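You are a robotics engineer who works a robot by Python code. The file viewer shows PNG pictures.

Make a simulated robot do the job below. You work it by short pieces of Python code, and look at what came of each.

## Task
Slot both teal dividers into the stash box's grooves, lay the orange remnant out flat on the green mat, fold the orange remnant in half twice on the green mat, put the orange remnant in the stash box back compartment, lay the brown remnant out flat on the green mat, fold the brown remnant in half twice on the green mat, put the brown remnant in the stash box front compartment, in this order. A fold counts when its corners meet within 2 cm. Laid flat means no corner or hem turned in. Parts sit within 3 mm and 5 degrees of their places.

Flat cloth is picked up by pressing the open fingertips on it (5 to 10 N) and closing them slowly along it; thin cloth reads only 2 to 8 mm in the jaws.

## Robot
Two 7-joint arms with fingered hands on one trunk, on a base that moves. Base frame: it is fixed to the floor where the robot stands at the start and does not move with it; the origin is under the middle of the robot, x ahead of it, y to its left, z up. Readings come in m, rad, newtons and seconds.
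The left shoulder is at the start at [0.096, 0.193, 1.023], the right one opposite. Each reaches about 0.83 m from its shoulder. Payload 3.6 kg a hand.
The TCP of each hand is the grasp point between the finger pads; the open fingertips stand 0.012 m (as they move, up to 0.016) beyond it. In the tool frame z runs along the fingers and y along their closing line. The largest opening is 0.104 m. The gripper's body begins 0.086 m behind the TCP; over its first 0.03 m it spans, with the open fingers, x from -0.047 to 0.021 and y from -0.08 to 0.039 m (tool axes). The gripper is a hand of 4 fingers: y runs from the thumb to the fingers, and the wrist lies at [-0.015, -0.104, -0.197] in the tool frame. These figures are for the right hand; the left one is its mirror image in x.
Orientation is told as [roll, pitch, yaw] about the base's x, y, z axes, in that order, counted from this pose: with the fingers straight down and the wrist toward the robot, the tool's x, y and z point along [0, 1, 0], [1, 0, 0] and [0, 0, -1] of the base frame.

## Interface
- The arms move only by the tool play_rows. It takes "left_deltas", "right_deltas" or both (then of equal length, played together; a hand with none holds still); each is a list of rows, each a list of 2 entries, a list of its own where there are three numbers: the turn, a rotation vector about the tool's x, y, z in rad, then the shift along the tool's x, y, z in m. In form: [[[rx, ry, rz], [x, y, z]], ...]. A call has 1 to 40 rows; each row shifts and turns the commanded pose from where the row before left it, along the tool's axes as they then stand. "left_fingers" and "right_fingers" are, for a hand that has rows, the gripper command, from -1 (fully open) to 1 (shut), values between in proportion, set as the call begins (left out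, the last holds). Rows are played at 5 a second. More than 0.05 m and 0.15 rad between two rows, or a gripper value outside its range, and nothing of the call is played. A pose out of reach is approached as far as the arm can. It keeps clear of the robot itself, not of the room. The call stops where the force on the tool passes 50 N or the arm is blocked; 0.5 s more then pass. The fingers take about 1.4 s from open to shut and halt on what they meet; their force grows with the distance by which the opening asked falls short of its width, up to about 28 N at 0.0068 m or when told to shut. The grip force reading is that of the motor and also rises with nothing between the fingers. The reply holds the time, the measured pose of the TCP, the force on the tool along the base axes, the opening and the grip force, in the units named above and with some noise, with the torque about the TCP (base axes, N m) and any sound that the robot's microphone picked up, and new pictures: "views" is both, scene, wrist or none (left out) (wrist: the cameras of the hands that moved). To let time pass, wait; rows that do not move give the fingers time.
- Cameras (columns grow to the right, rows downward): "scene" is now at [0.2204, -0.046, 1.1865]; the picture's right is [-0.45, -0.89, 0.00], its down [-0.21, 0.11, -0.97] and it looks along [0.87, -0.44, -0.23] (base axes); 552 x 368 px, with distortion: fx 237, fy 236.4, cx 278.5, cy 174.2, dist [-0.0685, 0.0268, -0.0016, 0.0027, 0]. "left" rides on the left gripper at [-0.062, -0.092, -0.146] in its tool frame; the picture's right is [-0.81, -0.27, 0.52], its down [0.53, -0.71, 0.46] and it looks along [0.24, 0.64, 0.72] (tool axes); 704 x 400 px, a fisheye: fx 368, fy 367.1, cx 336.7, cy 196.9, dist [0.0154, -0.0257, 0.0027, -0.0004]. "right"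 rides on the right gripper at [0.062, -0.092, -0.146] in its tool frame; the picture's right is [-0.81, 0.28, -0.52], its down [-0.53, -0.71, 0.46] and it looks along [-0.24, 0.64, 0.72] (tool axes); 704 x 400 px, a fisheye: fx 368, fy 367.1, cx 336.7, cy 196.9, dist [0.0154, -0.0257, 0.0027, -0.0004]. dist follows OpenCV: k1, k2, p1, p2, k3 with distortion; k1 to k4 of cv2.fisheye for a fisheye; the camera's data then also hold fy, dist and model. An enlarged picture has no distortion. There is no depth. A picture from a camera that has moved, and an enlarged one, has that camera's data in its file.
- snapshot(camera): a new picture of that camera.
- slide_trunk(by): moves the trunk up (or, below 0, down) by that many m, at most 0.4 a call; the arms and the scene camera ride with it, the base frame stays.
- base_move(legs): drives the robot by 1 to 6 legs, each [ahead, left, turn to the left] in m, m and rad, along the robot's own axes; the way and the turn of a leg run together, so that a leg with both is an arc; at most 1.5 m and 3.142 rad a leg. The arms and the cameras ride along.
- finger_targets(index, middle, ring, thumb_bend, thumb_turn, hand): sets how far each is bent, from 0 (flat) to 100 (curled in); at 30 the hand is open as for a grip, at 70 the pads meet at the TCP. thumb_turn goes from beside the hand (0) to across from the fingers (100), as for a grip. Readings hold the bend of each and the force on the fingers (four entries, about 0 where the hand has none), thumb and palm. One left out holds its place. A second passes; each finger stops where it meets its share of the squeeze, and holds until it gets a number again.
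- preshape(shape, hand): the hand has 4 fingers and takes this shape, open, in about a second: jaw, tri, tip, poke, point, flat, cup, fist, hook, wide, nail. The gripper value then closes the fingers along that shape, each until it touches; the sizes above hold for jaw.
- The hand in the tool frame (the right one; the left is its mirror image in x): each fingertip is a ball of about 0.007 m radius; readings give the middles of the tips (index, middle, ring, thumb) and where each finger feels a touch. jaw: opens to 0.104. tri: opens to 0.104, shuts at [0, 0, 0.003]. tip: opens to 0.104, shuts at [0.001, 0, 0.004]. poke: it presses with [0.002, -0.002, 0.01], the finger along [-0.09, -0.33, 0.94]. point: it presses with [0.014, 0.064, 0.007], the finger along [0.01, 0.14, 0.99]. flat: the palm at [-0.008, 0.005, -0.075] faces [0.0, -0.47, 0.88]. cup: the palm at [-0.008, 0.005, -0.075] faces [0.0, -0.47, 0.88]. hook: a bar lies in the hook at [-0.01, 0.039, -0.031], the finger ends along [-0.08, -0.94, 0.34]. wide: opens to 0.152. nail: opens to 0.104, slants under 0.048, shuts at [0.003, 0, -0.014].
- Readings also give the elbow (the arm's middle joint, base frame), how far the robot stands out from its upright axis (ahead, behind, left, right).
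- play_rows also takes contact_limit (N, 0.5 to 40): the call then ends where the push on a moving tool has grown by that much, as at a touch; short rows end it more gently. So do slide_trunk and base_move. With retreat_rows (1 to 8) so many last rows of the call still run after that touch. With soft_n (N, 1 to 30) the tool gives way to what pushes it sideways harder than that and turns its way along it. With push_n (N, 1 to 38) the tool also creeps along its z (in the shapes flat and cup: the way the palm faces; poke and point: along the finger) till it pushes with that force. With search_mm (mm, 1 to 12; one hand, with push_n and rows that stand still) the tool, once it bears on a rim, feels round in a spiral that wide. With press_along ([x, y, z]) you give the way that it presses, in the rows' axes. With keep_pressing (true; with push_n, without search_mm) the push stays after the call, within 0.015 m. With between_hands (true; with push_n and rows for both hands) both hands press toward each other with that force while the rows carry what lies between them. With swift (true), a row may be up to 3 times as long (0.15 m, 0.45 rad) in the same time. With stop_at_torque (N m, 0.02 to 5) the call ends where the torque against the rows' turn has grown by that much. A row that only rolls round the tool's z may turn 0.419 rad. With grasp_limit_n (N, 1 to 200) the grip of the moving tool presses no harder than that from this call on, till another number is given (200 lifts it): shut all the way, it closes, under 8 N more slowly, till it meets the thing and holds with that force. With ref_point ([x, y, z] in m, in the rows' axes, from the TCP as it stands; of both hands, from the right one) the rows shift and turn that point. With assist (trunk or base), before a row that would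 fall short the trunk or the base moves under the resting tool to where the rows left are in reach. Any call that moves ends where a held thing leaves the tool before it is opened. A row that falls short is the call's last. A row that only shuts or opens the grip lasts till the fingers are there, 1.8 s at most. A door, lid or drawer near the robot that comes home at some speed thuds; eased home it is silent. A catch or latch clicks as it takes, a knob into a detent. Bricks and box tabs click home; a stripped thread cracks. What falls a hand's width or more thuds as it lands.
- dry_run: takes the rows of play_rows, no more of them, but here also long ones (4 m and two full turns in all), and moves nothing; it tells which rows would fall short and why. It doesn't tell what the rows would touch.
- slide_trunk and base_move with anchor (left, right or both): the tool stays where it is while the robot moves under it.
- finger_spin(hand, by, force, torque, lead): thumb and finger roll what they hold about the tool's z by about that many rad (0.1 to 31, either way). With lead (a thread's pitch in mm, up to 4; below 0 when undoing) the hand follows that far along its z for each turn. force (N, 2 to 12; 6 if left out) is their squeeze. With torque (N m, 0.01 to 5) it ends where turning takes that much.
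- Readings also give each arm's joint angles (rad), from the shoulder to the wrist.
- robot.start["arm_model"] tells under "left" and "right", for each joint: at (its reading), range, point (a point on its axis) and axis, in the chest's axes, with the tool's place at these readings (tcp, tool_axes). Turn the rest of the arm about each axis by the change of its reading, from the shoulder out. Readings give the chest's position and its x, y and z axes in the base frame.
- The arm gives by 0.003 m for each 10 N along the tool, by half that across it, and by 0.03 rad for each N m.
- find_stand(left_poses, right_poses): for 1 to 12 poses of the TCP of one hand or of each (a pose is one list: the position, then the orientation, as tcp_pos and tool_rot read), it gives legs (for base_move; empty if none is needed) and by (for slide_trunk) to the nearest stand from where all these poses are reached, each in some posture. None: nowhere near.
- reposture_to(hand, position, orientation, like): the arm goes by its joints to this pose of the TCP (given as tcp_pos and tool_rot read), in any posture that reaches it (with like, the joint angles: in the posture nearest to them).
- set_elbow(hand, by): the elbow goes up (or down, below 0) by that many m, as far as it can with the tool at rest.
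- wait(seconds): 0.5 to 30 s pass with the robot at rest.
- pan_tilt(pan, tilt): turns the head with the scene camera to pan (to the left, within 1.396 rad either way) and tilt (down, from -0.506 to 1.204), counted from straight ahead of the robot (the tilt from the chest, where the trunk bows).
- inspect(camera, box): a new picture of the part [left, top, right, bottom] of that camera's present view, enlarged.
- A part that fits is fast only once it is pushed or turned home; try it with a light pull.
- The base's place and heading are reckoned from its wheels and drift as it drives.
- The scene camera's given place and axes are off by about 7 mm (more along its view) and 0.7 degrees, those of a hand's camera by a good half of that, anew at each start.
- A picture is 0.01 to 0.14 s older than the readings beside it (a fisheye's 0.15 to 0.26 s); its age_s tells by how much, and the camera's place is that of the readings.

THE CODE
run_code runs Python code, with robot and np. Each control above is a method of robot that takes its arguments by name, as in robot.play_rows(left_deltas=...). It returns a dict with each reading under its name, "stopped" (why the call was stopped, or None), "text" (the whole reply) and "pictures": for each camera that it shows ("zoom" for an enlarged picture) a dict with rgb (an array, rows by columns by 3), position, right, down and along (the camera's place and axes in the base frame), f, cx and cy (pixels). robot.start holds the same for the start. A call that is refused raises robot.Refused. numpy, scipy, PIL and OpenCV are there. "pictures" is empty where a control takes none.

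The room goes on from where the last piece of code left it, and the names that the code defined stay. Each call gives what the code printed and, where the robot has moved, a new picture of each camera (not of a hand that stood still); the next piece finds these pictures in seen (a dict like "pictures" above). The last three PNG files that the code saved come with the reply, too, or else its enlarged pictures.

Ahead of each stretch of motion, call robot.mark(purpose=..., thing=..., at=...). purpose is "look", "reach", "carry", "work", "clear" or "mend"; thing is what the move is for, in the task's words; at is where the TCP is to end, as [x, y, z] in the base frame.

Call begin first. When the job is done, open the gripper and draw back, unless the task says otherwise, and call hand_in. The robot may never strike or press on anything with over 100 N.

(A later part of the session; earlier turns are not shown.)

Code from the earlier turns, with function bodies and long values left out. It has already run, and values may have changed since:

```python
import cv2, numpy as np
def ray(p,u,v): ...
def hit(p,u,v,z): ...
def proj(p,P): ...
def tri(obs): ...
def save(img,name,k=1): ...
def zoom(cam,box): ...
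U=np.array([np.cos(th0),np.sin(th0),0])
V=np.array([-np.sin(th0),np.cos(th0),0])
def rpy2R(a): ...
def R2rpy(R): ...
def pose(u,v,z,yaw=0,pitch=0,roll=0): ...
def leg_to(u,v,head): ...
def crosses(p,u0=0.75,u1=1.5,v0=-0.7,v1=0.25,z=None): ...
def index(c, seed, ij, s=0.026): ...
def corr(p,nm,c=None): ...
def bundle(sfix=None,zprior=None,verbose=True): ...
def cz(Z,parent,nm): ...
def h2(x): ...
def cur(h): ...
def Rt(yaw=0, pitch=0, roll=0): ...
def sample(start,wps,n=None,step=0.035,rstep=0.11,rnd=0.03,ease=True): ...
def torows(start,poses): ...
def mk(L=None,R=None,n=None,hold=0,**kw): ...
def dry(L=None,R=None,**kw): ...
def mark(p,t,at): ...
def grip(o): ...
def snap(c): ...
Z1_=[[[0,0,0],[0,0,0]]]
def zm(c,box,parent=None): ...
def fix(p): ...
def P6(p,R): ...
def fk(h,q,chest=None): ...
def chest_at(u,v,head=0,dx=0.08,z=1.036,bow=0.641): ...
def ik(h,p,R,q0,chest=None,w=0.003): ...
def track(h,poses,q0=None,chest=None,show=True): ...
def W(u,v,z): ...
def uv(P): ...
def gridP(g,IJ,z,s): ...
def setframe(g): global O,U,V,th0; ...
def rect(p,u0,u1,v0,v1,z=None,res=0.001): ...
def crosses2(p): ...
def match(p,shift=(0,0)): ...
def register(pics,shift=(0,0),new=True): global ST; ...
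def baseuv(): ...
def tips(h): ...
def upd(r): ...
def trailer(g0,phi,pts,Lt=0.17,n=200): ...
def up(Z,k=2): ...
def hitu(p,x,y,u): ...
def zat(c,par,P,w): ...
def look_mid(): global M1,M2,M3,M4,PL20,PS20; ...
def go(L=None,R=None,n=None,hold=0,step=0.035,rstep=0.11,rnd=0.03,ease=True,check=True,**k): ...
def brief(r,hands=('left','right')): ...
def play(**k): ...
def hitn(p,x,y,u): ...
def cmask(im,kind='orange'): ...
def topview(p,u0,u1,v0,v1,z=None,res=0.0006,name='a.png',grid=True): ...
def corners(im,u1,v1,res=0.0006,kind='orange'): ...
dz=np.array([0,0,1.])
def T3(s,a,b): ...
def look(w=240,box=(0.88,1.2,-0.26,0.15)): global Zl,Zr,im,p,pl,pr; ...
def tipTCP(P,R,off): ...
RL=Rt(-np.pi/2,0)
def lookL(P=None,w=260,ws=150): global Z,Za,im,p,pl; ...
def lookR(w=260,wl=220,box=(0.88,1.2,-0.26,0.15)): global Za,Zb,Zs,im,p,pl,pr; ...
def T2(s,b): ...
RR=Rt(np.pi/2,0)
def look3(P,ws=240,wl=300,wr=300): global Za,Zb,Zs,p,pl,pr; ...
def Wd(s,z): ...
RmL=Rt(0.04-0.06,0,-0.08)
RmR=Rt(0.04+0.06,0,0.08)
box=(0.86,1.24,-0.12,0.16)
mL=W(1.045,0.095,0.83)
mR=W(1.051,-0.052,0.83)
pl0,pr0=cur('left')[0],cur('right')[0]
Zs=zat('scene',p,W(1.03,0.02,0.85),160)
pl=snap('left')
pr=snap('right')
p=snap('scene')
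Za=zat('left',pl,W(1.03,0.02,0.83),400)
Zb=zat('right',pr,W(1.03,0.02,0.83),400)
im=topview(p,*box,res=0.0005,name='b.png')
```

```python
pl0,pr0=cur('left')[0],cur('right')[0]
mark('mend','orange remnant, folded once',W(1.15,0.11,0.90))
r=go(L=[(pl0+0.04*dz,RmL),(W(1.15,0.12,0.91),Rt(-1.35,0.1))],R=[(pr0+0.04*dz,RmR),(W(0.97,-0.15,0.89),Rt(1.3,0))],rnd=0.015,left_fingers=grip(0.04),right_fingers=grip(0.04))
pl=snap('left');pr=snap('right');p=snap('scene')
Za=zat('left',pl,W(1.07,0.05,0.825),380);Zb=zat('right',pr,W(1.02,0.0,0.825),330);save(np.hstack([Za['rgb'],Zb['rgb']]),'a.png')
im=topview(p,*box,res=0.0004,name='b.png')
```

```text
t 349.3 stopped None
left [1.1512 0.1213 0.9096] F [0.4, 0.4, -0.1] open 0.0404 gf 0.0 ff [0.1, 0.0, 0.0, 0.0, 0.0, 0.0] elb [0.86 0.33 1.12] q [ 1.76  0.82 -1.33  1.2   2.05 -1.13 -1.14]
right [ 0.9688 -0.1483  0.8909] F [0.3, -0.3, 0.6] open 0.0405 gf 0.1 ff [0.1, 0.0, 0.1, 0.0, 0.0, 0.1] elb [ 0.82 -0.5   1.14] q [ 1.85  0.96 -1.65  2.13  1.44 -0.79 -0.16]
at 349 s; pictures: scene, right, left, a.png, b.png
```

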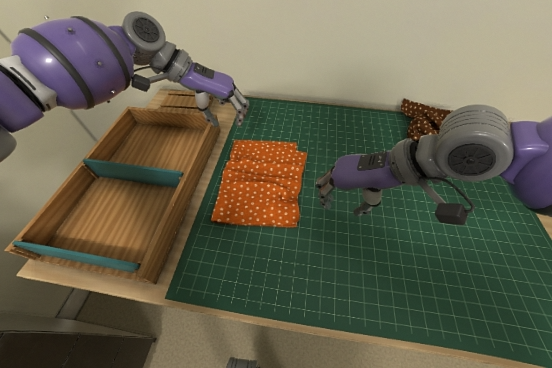

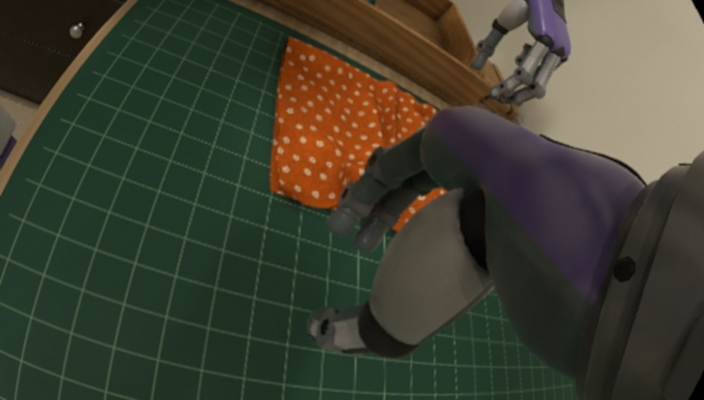

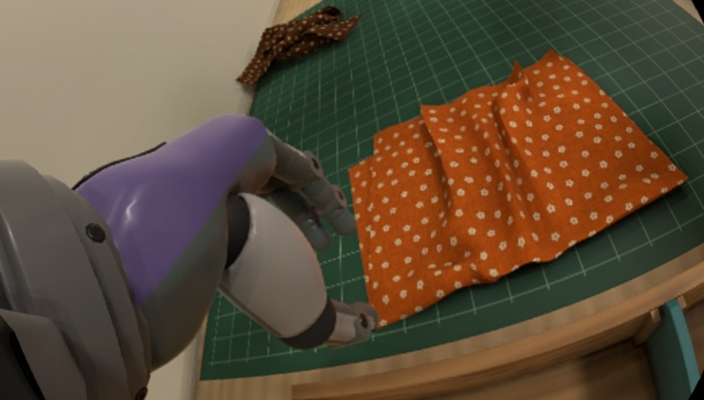

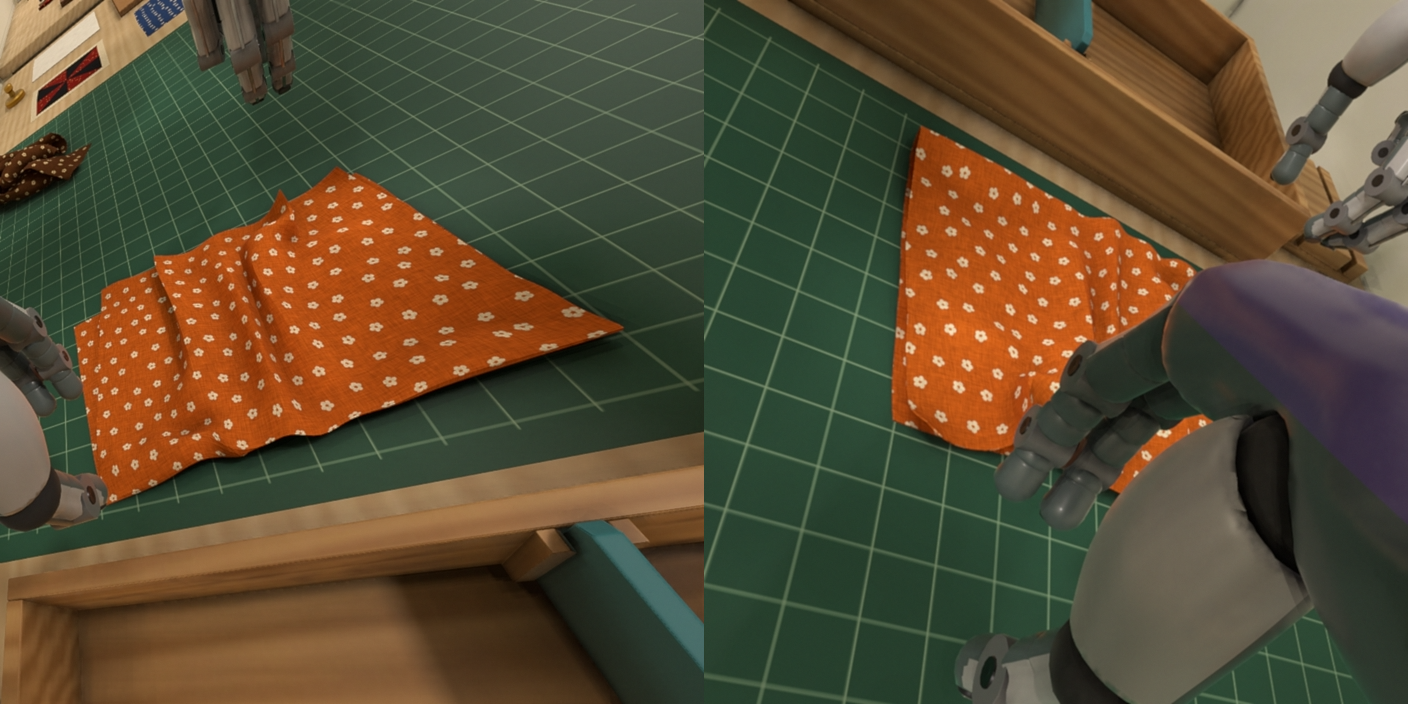

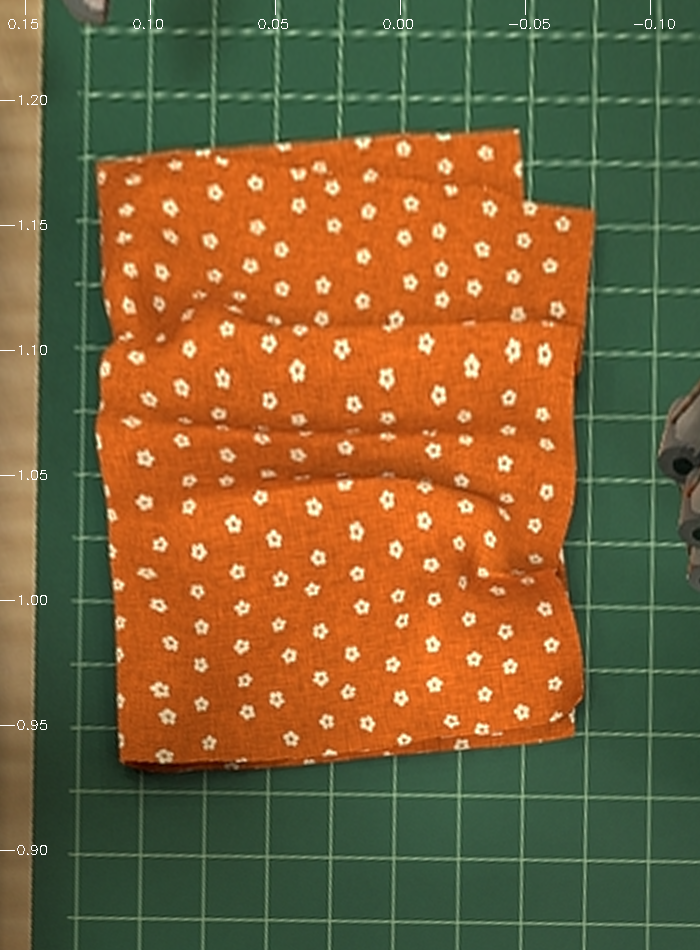

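```python
def fs(Lp,Rp):
    r=robot.find_stand(left_poses=[P6(*x) for x in Lp],right_poses=[P6(*x) for x in Rp]);print({k:r[k] for k in r if k in('legs','by')},r['text'][:200])
pts=[(-0.06,0.835),(-0.05,1.22),(-0.22,1.20),(0.0,1.05),(0.06,0.99),(-0.1,0.84)]
fs([(W(0.965,v,z),RL) for v,z in pts],[(W(1.19,v,z),RR) for v,z in pts])
fs([(W(0.93,v,z),RL) for v,z in pts],[(W(1.155,v,z),RR) for v,z in pts])
fs([(W(1.155,v,z),RL) for v,z in pts],[(W(0.93,v,z),RR) for v,z in pts])
Zb=zat('right',pr,W(0.96,-0.065,0.83),110);Za=zat('left',pl,W(1.13,-0.07,0.83),110);save(np.hstack([Zb['rgb'],Za['rgb']]),'a.png')
Zs=zat('scene',p,W(0.97,-0.06,0.83),55);Zs2=zat('scene',p,W(1.14,-0.06,0.83),50);save(np.hstack([Zs['rgb'],Zs2['rgb']]),'b.png')
```

```text
{'legs': [[0.15, 0.0, 0.0], [0.0, 0.0, 0.262]], 'by': 0.1} legs: [[0.15, 0.0, 0.0], [0.0, 0.0, 0.262]]
by: 0.1
{'legs': [[0.15, 0.0, 0.0], [0.0, 0.0, 0.262]], 'by': 0.1} legs: [[0.15, 0.0, 0.0], [0.0, 0.0, 0.262]]
by: 0.1
{'legs': [[0.15, 0.0, 0.0], [0.0, 0.0, -0.262]], 'by': 0.1} legs: [[0.15, 0.0, 0.0], [0.0, 0.0, -0.262]]
by: 0.1
at 349 s; pictures: scene, a.png, b.png
```

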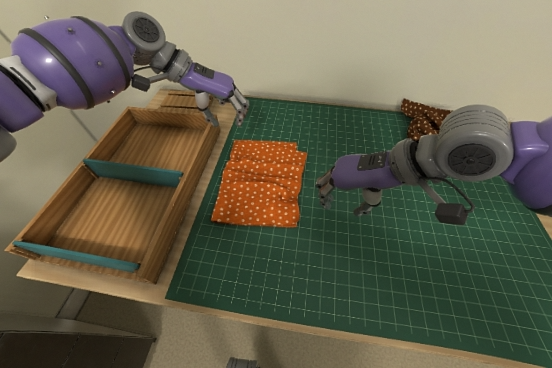

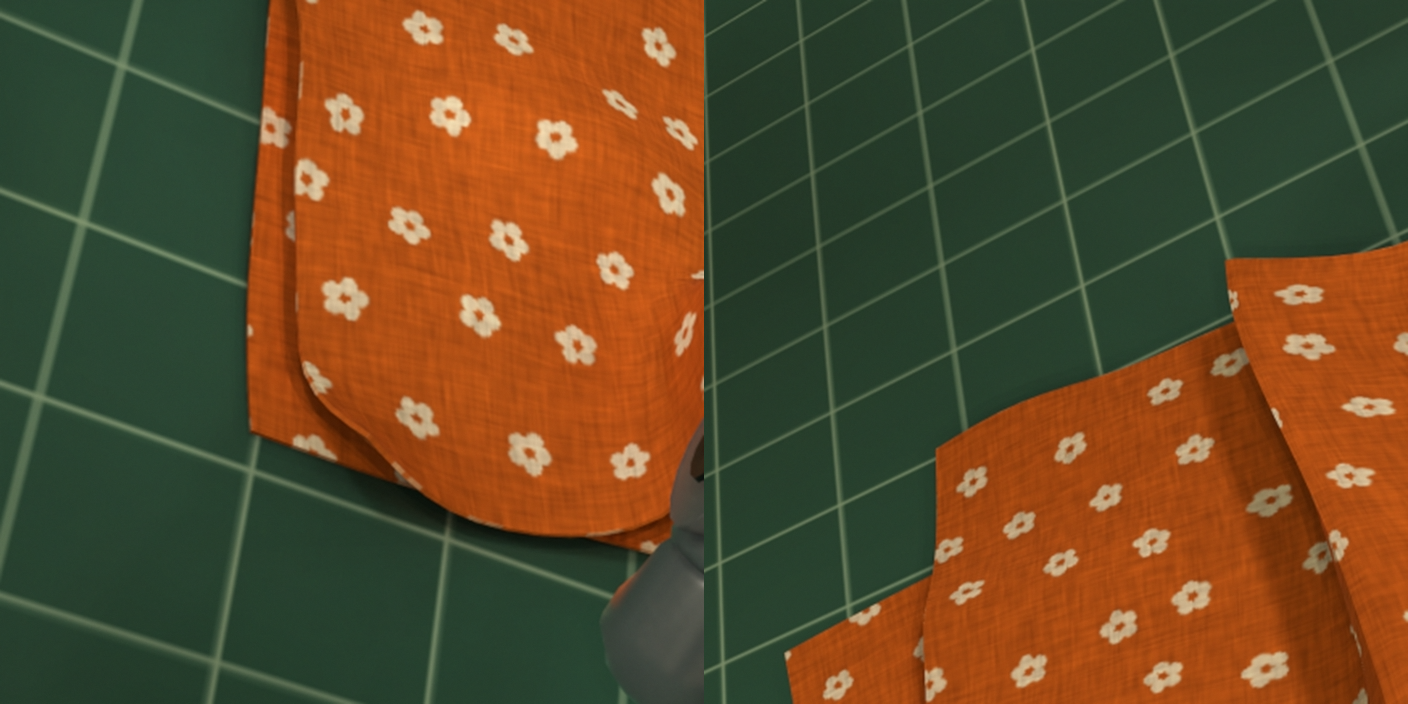

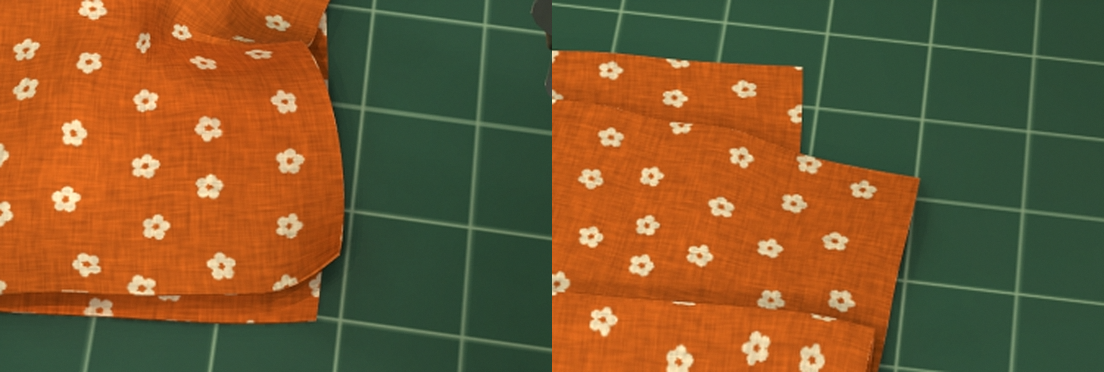

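```python
def fs1(h,poses):
    r=robot.find_stand(**{h+'_poses':[P6(*x) for x in poses]});return r.get('legs'),r.get('by')
for h,u_,R_ in[('right',1.155,RR),('left',0.93,RL),('left',1.155,RL),('right',0.93,RR)]:
    print(h,u_,[(v,z,fs1(h,[(W(u_,v,z),R_)])) for v,z in pts])
```

```text
right 1.155 [(-0.06, 0.835, ([[0.075, 0.0, 0.0]], -0.1)), (-0.05, 1.22, ([[0.15, 0.0, 0.0]], 0.0)), (-0.22, 1.2, ([[0.15, 0.0, 0.0]], 0.0)), (0.0, 1.05, ([[0.075, 0.075, 0.0]], 0.0)), (0.06, 0.99, ([[0.15, 0.0, 0.0]], 0.0)), (-0.1, 0.84, ([[0.075, 0.0, 0.0]], -0.1))]
left 0.93 [(-0.06, 0.835, ([], 0.0)), (-0.05, 1.22, ([], 0.0)), (-0.22, 1.2, ([], 0.0)), (0.0, 1.05, ([], 0.0)), (0.06, 0.99, ([], 0.0)), (-0.1, 0.84, ([], 0.0))]
left 1.155 [(-0.06, 0.835, ([[0.075, 0.0, 0.0]], -0.1)), (-0.05, 1.22, ([[0.15, 0.0, 0.0]], 0.0)), (-0.22, 1.2, ([[0.15, -0.075, 0.0]], 0.0)), (0.0, 1.05, ([[0.075, 0.0, 0.0]], 0.0)), (0.06, 0.99, ([[0.075, 0.0, 0.0]], 0.0)), (-0.1, 0.84, ([[0.075, 0.0, 0.0]], -0.1))]
right 0.93 [(-0.06, 0.835, ([], 0.0)), (-0.05, 1.22, ([], 0.0)), (-0.22, 1.2, ([], 0.0)), (0.0, 1.05, ([], 0.0)), (0.06, 0.99, ([], 0.0)), (-0.1, 0.84, ([], 0.0))]
at 349 s; pictures: scene
```

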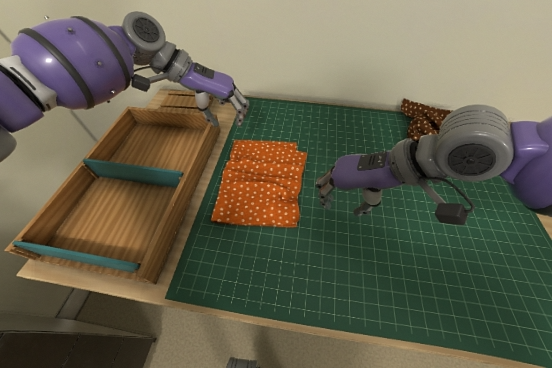

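```python
offF=[0,0.0205,0.0037]
Rpin=Rt(0.55,-0.3);Rst=Rt(-1.45,-0.25)
pin=W(1.177,-0.028,0.8285);st0=W(1.145,0.078,0.831)
mark('mend','orange remnant, lower far corner',tipTCP(pin,Rpin,offF))
r=go(R=[(W(1.10,-0.10,0.90),Rt(0.9,-0.1)),(tipTCP(pin+0.035*dz,Rpin,offF),Rpin),(tipTCP(pin+0.012*dz,Rpin,offF),Rpin)],
     L=[(tipTCP(st0+0.04*dz+0.01*V,Rst,offF),Rst),(tipTCP(st0+0.015*dz,Rst,offF),Rst)],left_fingers=grip(0.027),right_fingers=grip(0.027),rnd=0.01,hold=1)
tips('left');tips('right')
pl=snap('left');pr=snap('right');p=snap('scene')
Za=zat('left',pl,W(1.15,0.04,0.825),300);Zb=zat('right',pr,W(1.17,-0.03,0.825),200);save(np.hstack([Za['rgb'],Zb['rgb']]),'a.png')
```

```text
t 352.2 stopped None
left [1.1418 0.0971 0.8547] F [0.3, 0.4, -0.6] open 0.0288 gf 0.0 ff [0.0, 0.1, 0.1, 0.1, 0.0, 0.0] elb [0.89 0.28 1.12] q [ 1.82  0.63 -1.53  1.19  1.76 -1.17 -0.96]
right [ 1.1603 -0.0391  0.8483] F [-0.1, -0.1, 0.3] open 0.0257 gf 0.0 ff [0.0, 0.0, 0.0, 0.0, 0.1, 0.0] elb [ 0.93 -0.28  1.12] q [ 1.88  0.12 -1.66  1.01  1.36 -1.07  0.39]
tips uv [[1.1353, 0.0785, 0.8461], [1.1528, 0.0801, 0.8471], [1.1677, 0.0938, 0.9094], [1.139, 0.1176, 0.8584]]
tips uv [[1.1706, -0.022, 0.8384], [1.1812, -0.0375, 0.8377], [1.1815, -0.0564, 0.9033], [1.143, -0.0502, 0.8516]]
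at 352 s; pictures: scene, right, left, a.png
```

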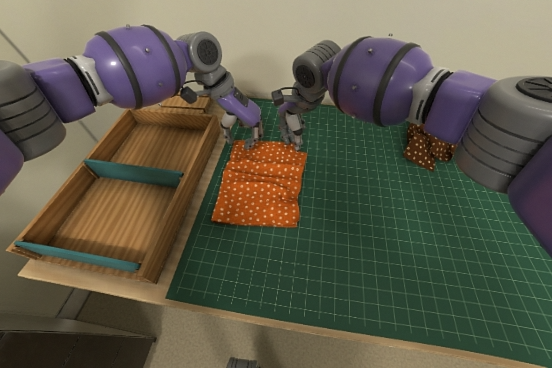

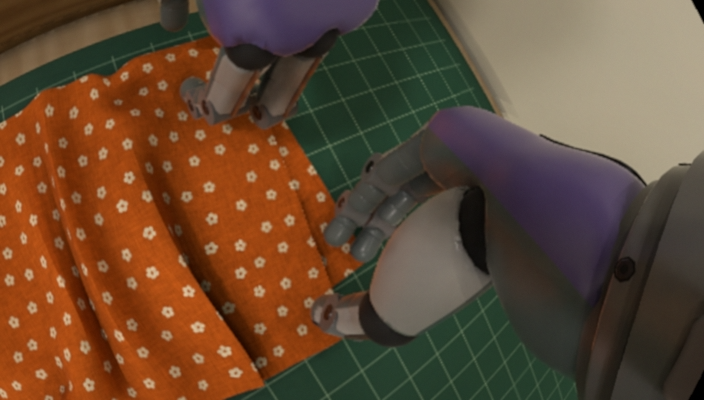

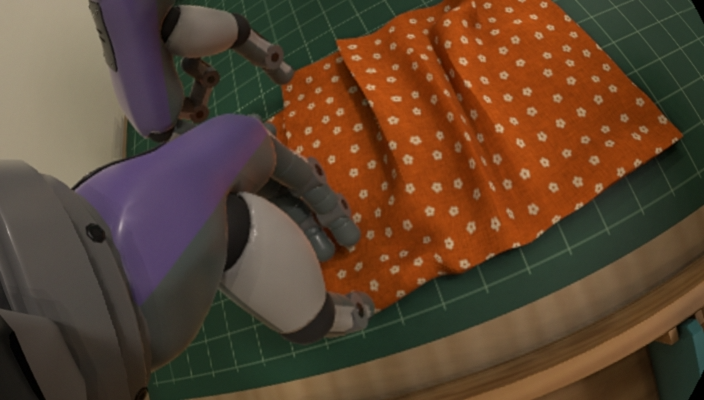

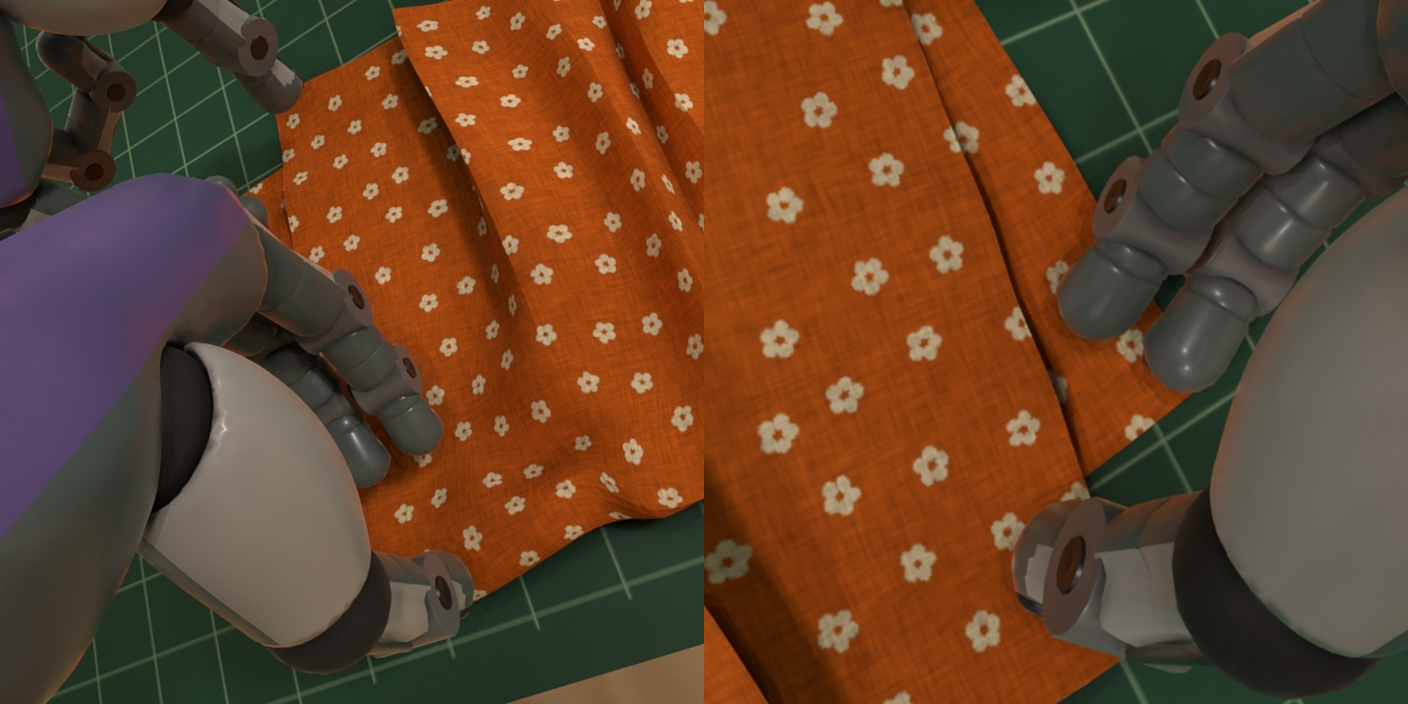

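```python
print([uv(hit(Zb,x-704,y,0.823)).round(4) for x,y in[(1000,250),(1040,350),(1086,475),(1190,392)]])
def down(h): return [float(x) for x in cur(h)[1].T@np.array([0,0,-1.])]
pin=W(1.1785,-0.029,0.826)
r=go(R=[(tipTCP(pin,Rpin,offF),Rpin)],n=3,contact_limit=3)
r=play(right_deltas=Z1_*3,push_n=7,press_along=down('right'),keep_pressing=True)
tips('right')
r=go(L=[(tipTCP(st0-0.004*dz,Rst,offF),Rst)],n=4,contact_limit=1.5)
tips('left')
pl0=cur('left')[0]
mark('mend','orange remnant, top layer',pl0+0.028*V)
r=go(L=[(pl0+0.028*V,Rst)],n=7,push_n=2,press_along=down('left'),ease=False)
tips('left')
pl=snap('left');pr=snap('right');p=snap('scene')
Za=zat('left',pl,W(1.15,0.04,0.825),300);Zb=zat('right',pr,W(1.15,-0.03,0.825),260);save(np.hstack([Za['rgb'],Zb['rgb']]),'a.png')
im=topview(p,*box,res=0.0004,name='b.png')
```

```text
[array([ 1.1683, -0.0119,  0.823 ]), array([ 1.1659, -0.0304,  0.823 ]), array([ 1.1624, -0.0529,  0.823 ]), array([ 1.1876, -0.0512,  0.823 ])]
t 353.1 stopped None
right [ 1.1652 -0.0372  0.838 ] F [0.4, -1.4, 2.2] open 0.0258 gf 0.1 ff [0.0, 0.1, 0.1, 0.0, 0.0, 0.0] elb [ 0.94 -0.27  1.12] q [ 1.86  0.1  -1.66  0.97  1.35 -1.04  0.38]
t 354.1 stopped None
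right [ 1.1656 -0.0371  0.8376] F [0.7, -0.2, 6.7] open 0.0252 gf 0.1 ff [0.1, 0.1, 0.1, 0.1, 0.1, 0.0] elb [ 0.94 -0.27  1.11] q [ 1.85  0.11 -1.66  0.98  1.34 -1.03  0.38]
tips uv [[1.1755, -0.0204, 0.8273], [1.1849, -0.0358, 0.8283], [1.186, -0.055, 0.8928], [1.1482, -0.0482, 0.8406]]
t 355.8 stopped stopped in row 4 (left hand): the force on the tool changed by as much as was asked; the commanded pose now lies on the row's line, as far along as the tool got
left [1.141  0.0958 0.8374] F [-0.2, 0.1, 2.0] open 0.0281 gf 0.1 ff [0.0, 0.0, 0.1, 0.1, 0.0, 0.0] elb [0.9  0.27 1.11] q [ 1.79  0.62 -1.53  1.16  1.75 -1.16 -0.99]
tips uv [[1.1351, 0.0768, 0.8287], [1.1518, 0.0787, 0.8298], [1.1668, 0.0923, 0.8921], [1.1383, 0.1164, 0.8411]]
t 357.5 stopped None
left [1.1409 0.1232 0.8378] F [-0.1, -0.4, 1.6] open 0.0287 gf 0.0 ff [0.0, 0.1, 0.1, 0.0, 0.0, 0.0] elb [0.89 0.29 1.11] q [ 1.78  0.66 -1.51  1.14  1.77 -1.18 -1.06]
tips uv [[1.1342, 0.1037, 0.829], [1.1517, 0.1061, 0.8303], [1.1668, 0.1198, 0.8925], [1.1383, 0.1438, 0.8415]]
at 358 s; pictures: scene, right, left, a.png, b.png
```

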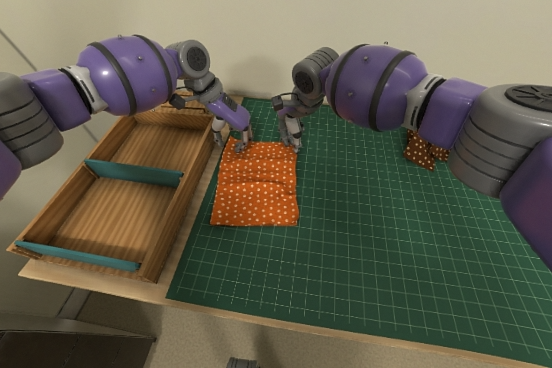

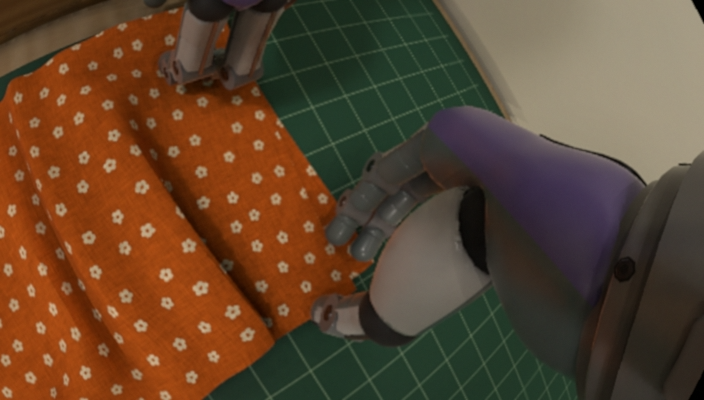

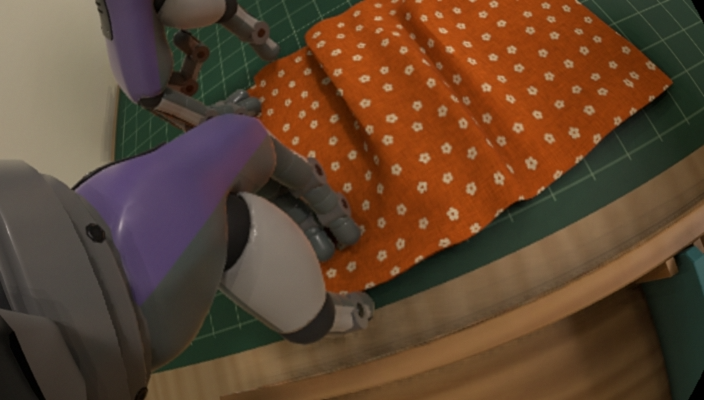

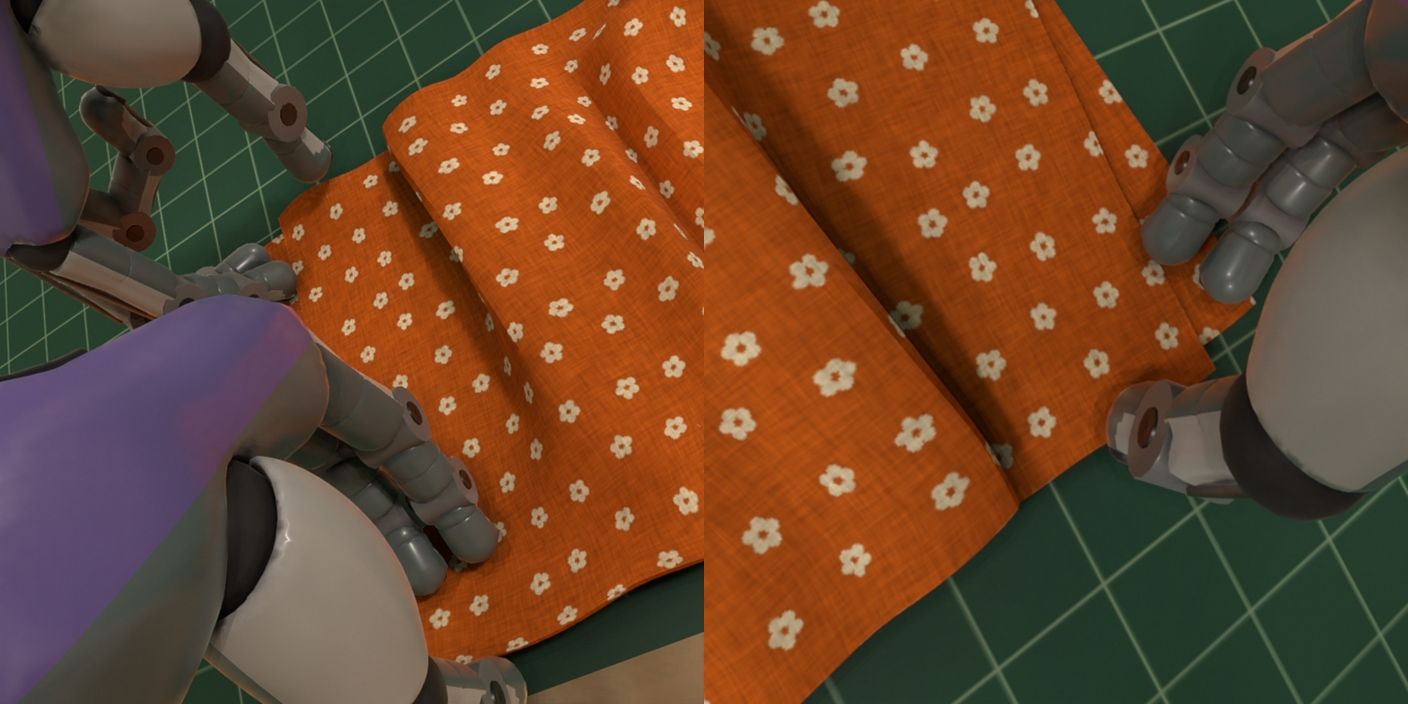

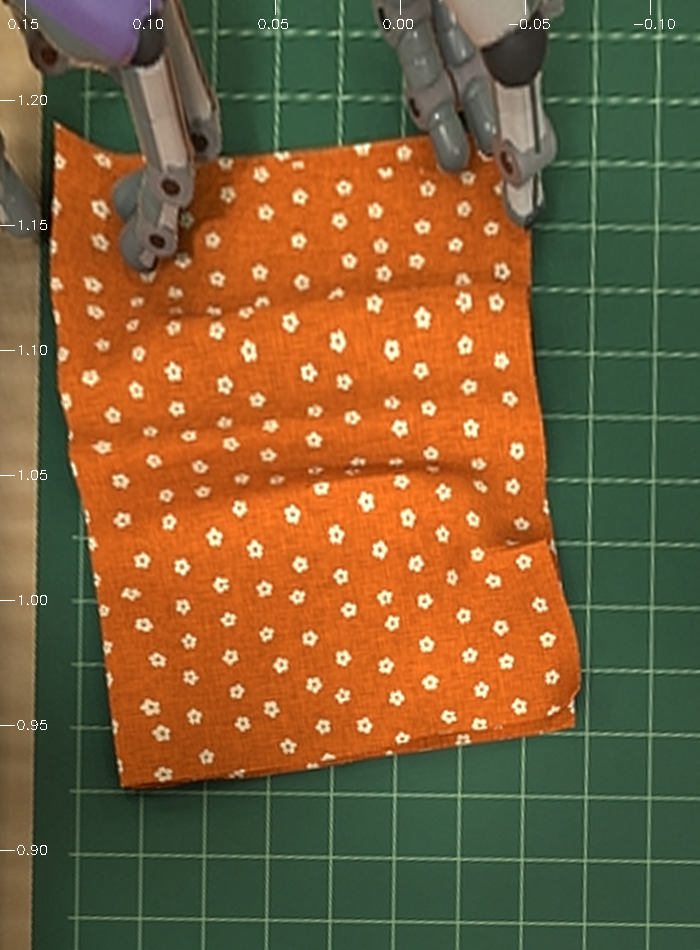

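```python
Rpin=Rt(0.5,-0.25);Rst2=Rt(-0.7,-0.2)
pin=W(0.968,-0.022,0.828);st0=W(1.148,0.003,0.828)
pl0,pr0=cur('left')[0],cur('right')[0];Rr0=cur('right')[1]
mark('mend','orange remnant, near end',tipTCP(pin,Rpin,offF))
r=go(R=[(pr0+0.04*dz,Rr0),(tipTCP(pin+0.045*dz+0.04*U-0.02*V,Rpin,offF),Rpin),(tipTCP(pin+0.013*dz,Rpin,offF),Rpin)],
     L=[(pl0+0.03*dz,Rst),(pl0+0.04*dz-0.02*V,Rst),(tipTCP(st0+0.035*dz+0.02*V,Rst2,offF),Rst2),(tipTCP(st0+0.013*dz,Rst2,offF),Rst2)],rnd=0.01)
r=go(R=[(tipTCP(pin,Rpin,offF),Rpin)],L=[(tipTCP(st0,Rst2,offF),Rst2)],n=3,contact_limit=2)
r=play(right_deltas=Z1_*2,push_n=7,press_along=down('right'),keep_pressing=True)
tips('right');tips('left')
pl0=cur('left')[0];dirn=np.cos(0.1)*U+np.sin(0.1)*V
mark('mend','orange remnant, smooth the wrinkles',pl0+0.05*dirn)
r=go(L=[(pl0+0.05*dirn,Rst2)],n=11,push_n=2,press_along=down('left'),ease=False)
tips('left')
box=(0.88,1.28,-0.11,0.17)
pl=snap('left');pr=snap('right');p=snap('scene')
Za=zat('left',pl,W(1.15,0.02,0.825),380);Zb=zat('right',pr,W(1.05,0.03,0.825),380);save(np.hstack([Za['rgb'],Zb['rgb']]),'a.png')
im=topview(p,*box,res=0.0004,name='b.png')
```

```text
t 360.5 stopped None
left [1.1355 0.0157 0.8468] F [0.8, -0.3, 0.0] open 0.0284 gf 0.0 ff [0.0, 0.0, 0.0, 0.0, 0.0, 0.0] elb [0.9  0.27 1.12] q [ 1.84  0.6  -1.63  1.48  1.3  -0.96  0.26]
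right [ 0.9518 -0.0315  0.8474] F [0.4, 0.8, 0.5] open 0.0267 gf 0.1 ff [0.0, 0.0, 0.0, 0.0, 0.0, 0.1] elb [ 0.92 -0.35  1.12] q [ 1.86  0.37 -1.77  2.03  0.92 -1.28  1.27]
t 361.9 stopped stopped in row 3 (right hand): the force on the tool changed by as much as was asked; the commanded pose now lies on the row's line, as far along as the tool got
left [1.1333 0.0162 0.8379] F [0.9, 0.3, 0.7] open 0.0288 gf 0.0 ff [0.1, 0.0, 0.0, 0.0, 0.0, 0.0] elb [0.9  0.27 1.12] q [ 1.82  0.6  -1.63  1.47  1.29 -0.93  0.25]
right [ 0.9499 -0.0322  0.8379] F [-0.4, -0.4, 1.0] open 0.0254 gf 0.0 ff [0.1, 0.0, 0.0, 0.1, 0.0, 0.0] elb [ 0.92 -0.36  1.11] q [ 1.84  0.37 -1.78  2.03  0.88 -1.27  1.28]
t 362.7 stopped None
right [ 0.9516 -0.0311  0.8362] F [0.2, 0.1, 6.5] open 0.0261 gf 0.1 ff [0.0, 0.0, 0.0, 0.1, 0.0, 0.1] elb [ 0.92 -0.35  1.11] q [ 1.84  0.37 -1.78  2.02  0.88 -1.26  1.28]
tips uv [[0.9627, -0.0153, 0.8276], [0.9725, -0.0295, 0.8268], [0.9692, -0.0512, 0.8916], [0.9335, -0.041, 0.8392]]
tips uv [[1.1433, -0.0031, 0.8304], [1.1538, 0.0108, 0.8315], [1.1531, 0.033, 0.8931], [1.1179, 0.0296, 0.8408]]
t 365.4 stopped None
left [1.183  0.0216 0.8375] F [-1.4, 1.1, 1.8] open 0.0294 gf 0.0 ff [0.0, 0.0, 0.1, 0.0, 0.0, 0.0] elb [0.91 0.24 1.11] q [ 1.8   0.48 -1.57  1.18  1.4  -0.94  0.03]
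tips uv [[1.1926, 0.0024, 0.8299], [1.2029, 0.0163, 0.8309], [1.2022, 0.0387, 0.8924], [1.1669, 0.0349, 0.8402]]
at 365 s; pictures: scene, right, left, a.png, b.png
```

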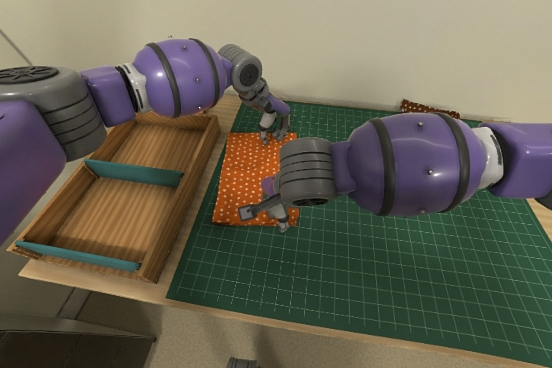

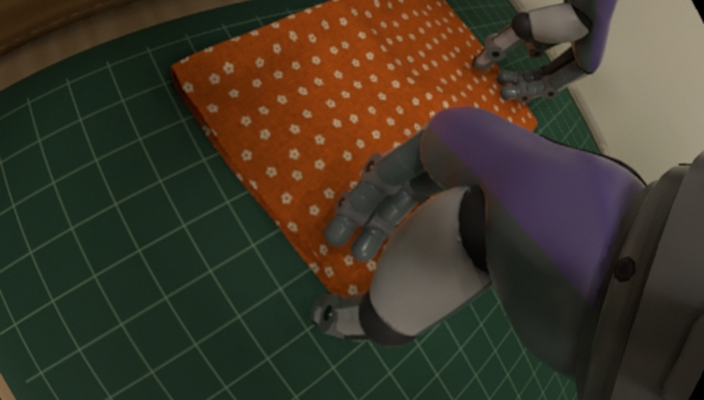

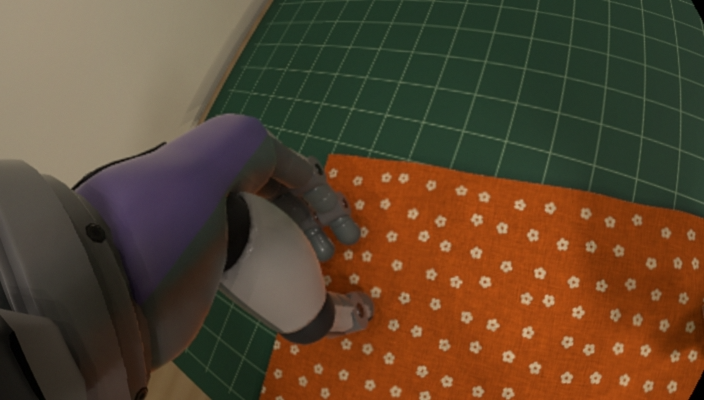

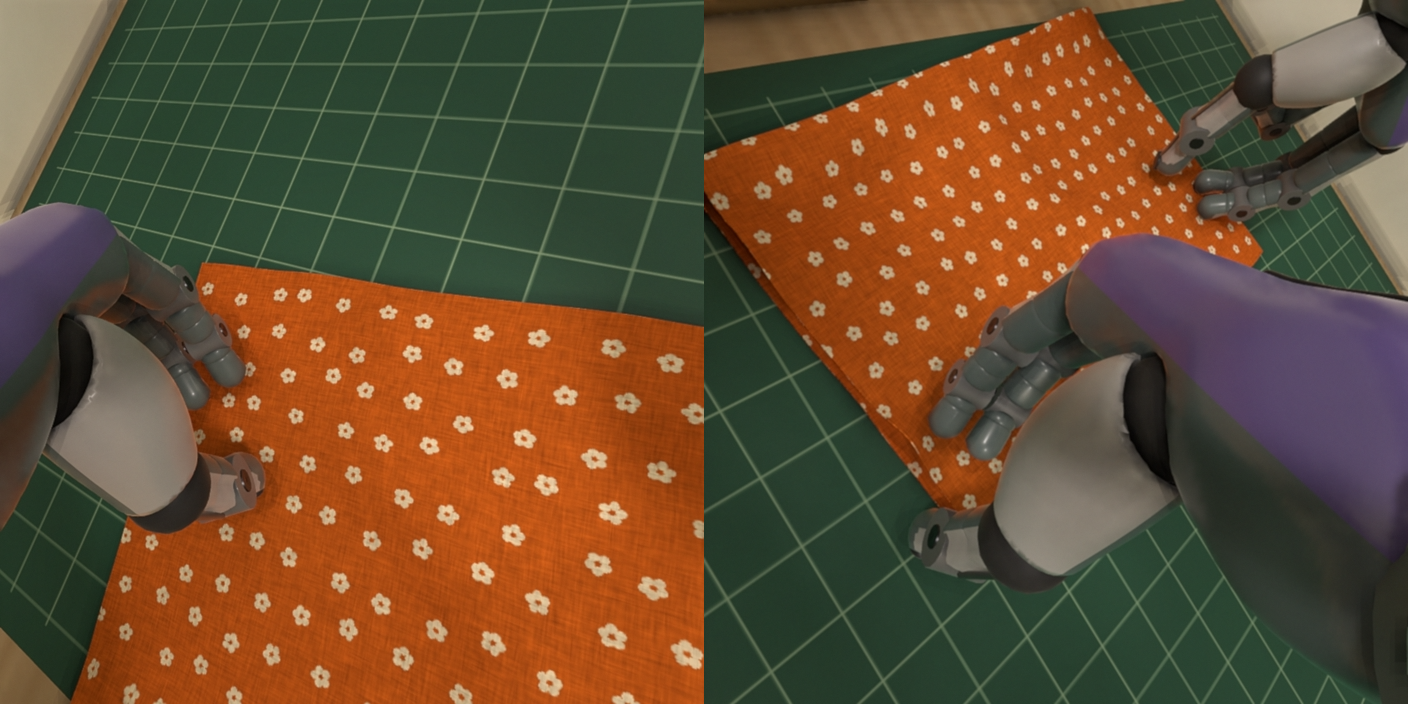

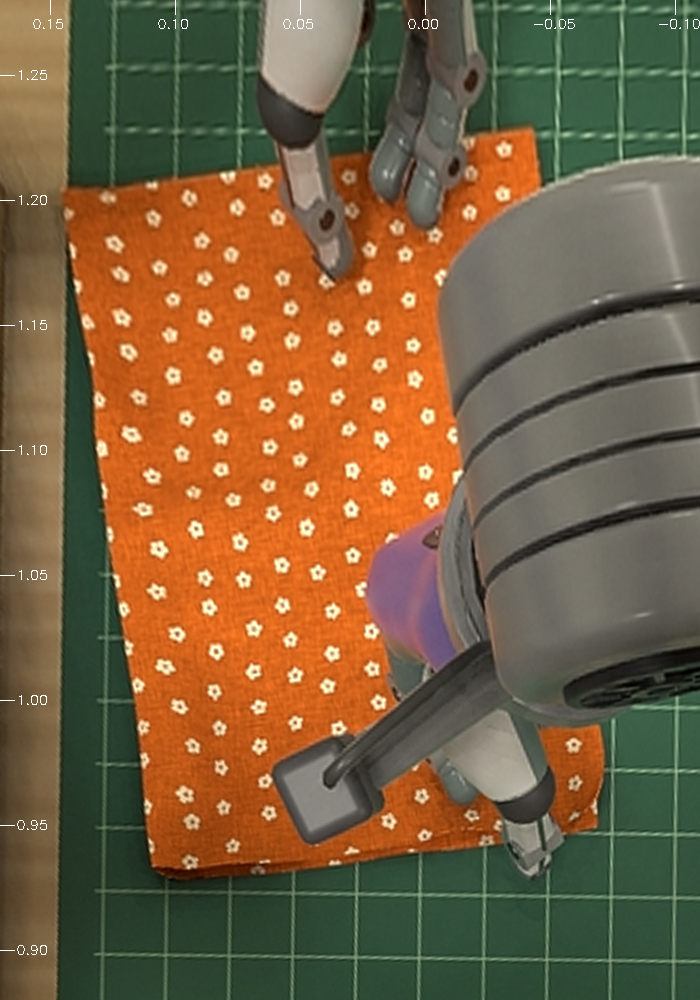

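```python
Zs=zat('scene',p,W(0.96,-0.06,0.83),45);Z0=Zs['rgb'].copy()
offM=[-0.009,0.0205,0.0037]
pr0=cur('right')[0]
endp=W(0.956,-0.070,0.8275)
mark('mend','orange remnant, curled corner',tipTCP(endp,Rpin,offM))
r=go(R=[(pr0+0.004*dz,Rpin),(tipTCP(W(0.972,-0.052,0.8315),Rpin,offM),Rpin),(tipTCP(endp+0.002*dz,Rpin,offM),Rpin)],rnd=0.002,step=0.012)
r=play(right_deltas=Z1_*25,push_n=6,press_along=down('right'))
tips('right')
pr=snap('right');Zb=zat('right',pr,W(0.955,-0.07,0.825),160);save(Zb['rgb'],'a.png');save(Z0,'b.png',1)
```

```text
t 367.2 stopped None
right [ 0.9371 -0.0703  0.8393] F [3.7, -1.1, 4.4] open 0.0259 gf 0.1 ff [0.0, 0.0, 0.0, 0.1, 0.0, 0.0] elb [ 0.9  -0.39  1.11] q [ 1.83  0.5  -1.79  2.16  0.84 -1.27  1.28]
t 372.6 stopped None
right [ 0.9355 -0.0686  0.838 ] F [0.5, 0.3, 7.2] open 0.0255 gf 0.0 ff [0.0, 0.1, 0.0, 0.1, 0.0, 0.0] elb [ 0.91 -0.39  1.11] q [ 1.83  0.5  -1.79  2.16  0.84 -1.28  1.28]
tips uv [[0.9486, -0.0514, 0.829], [0.9563, -0.0674, 0.8287], [0.9529, -0.0884, 0.8935], [0.9173, -0.0785, 0.841]]
at 373 s; pictures: scene, right, a.png, b.png
```

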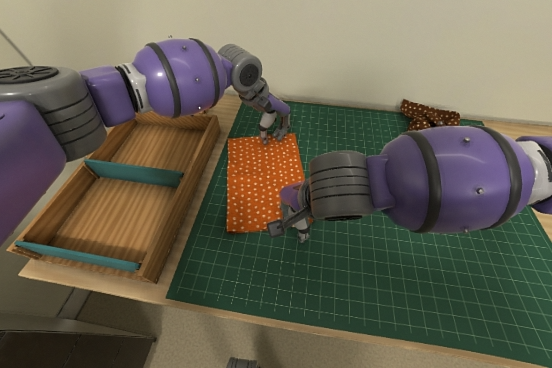

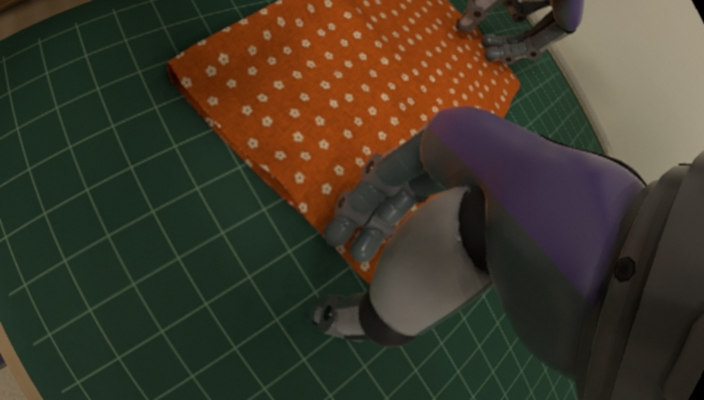

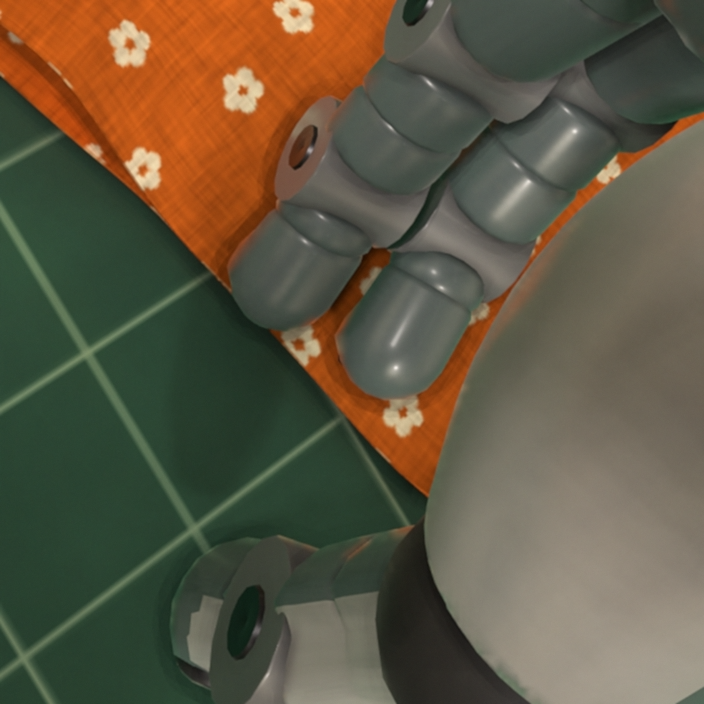

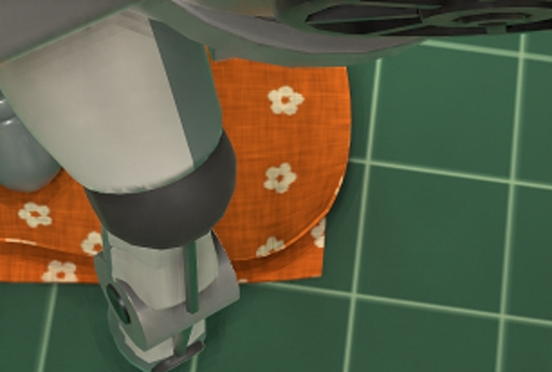

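```python
p=snap('scene');box=(0.88,1.28,-0.14,0.16);im=topview(p,*box,res=0.0004,name='b.png')
Zs=zat('scene',p,W(0.96,-0.09,0.83),45);save(Zs['rgb'],'a.png',2)
pl=snap('left');Za=zat('left',pl,W(0.96,-0.09,0.825),90);save(Za['rgb'],'c.png')
```

```text
at 373 s; pictures: b.png, a.png, c.png
```

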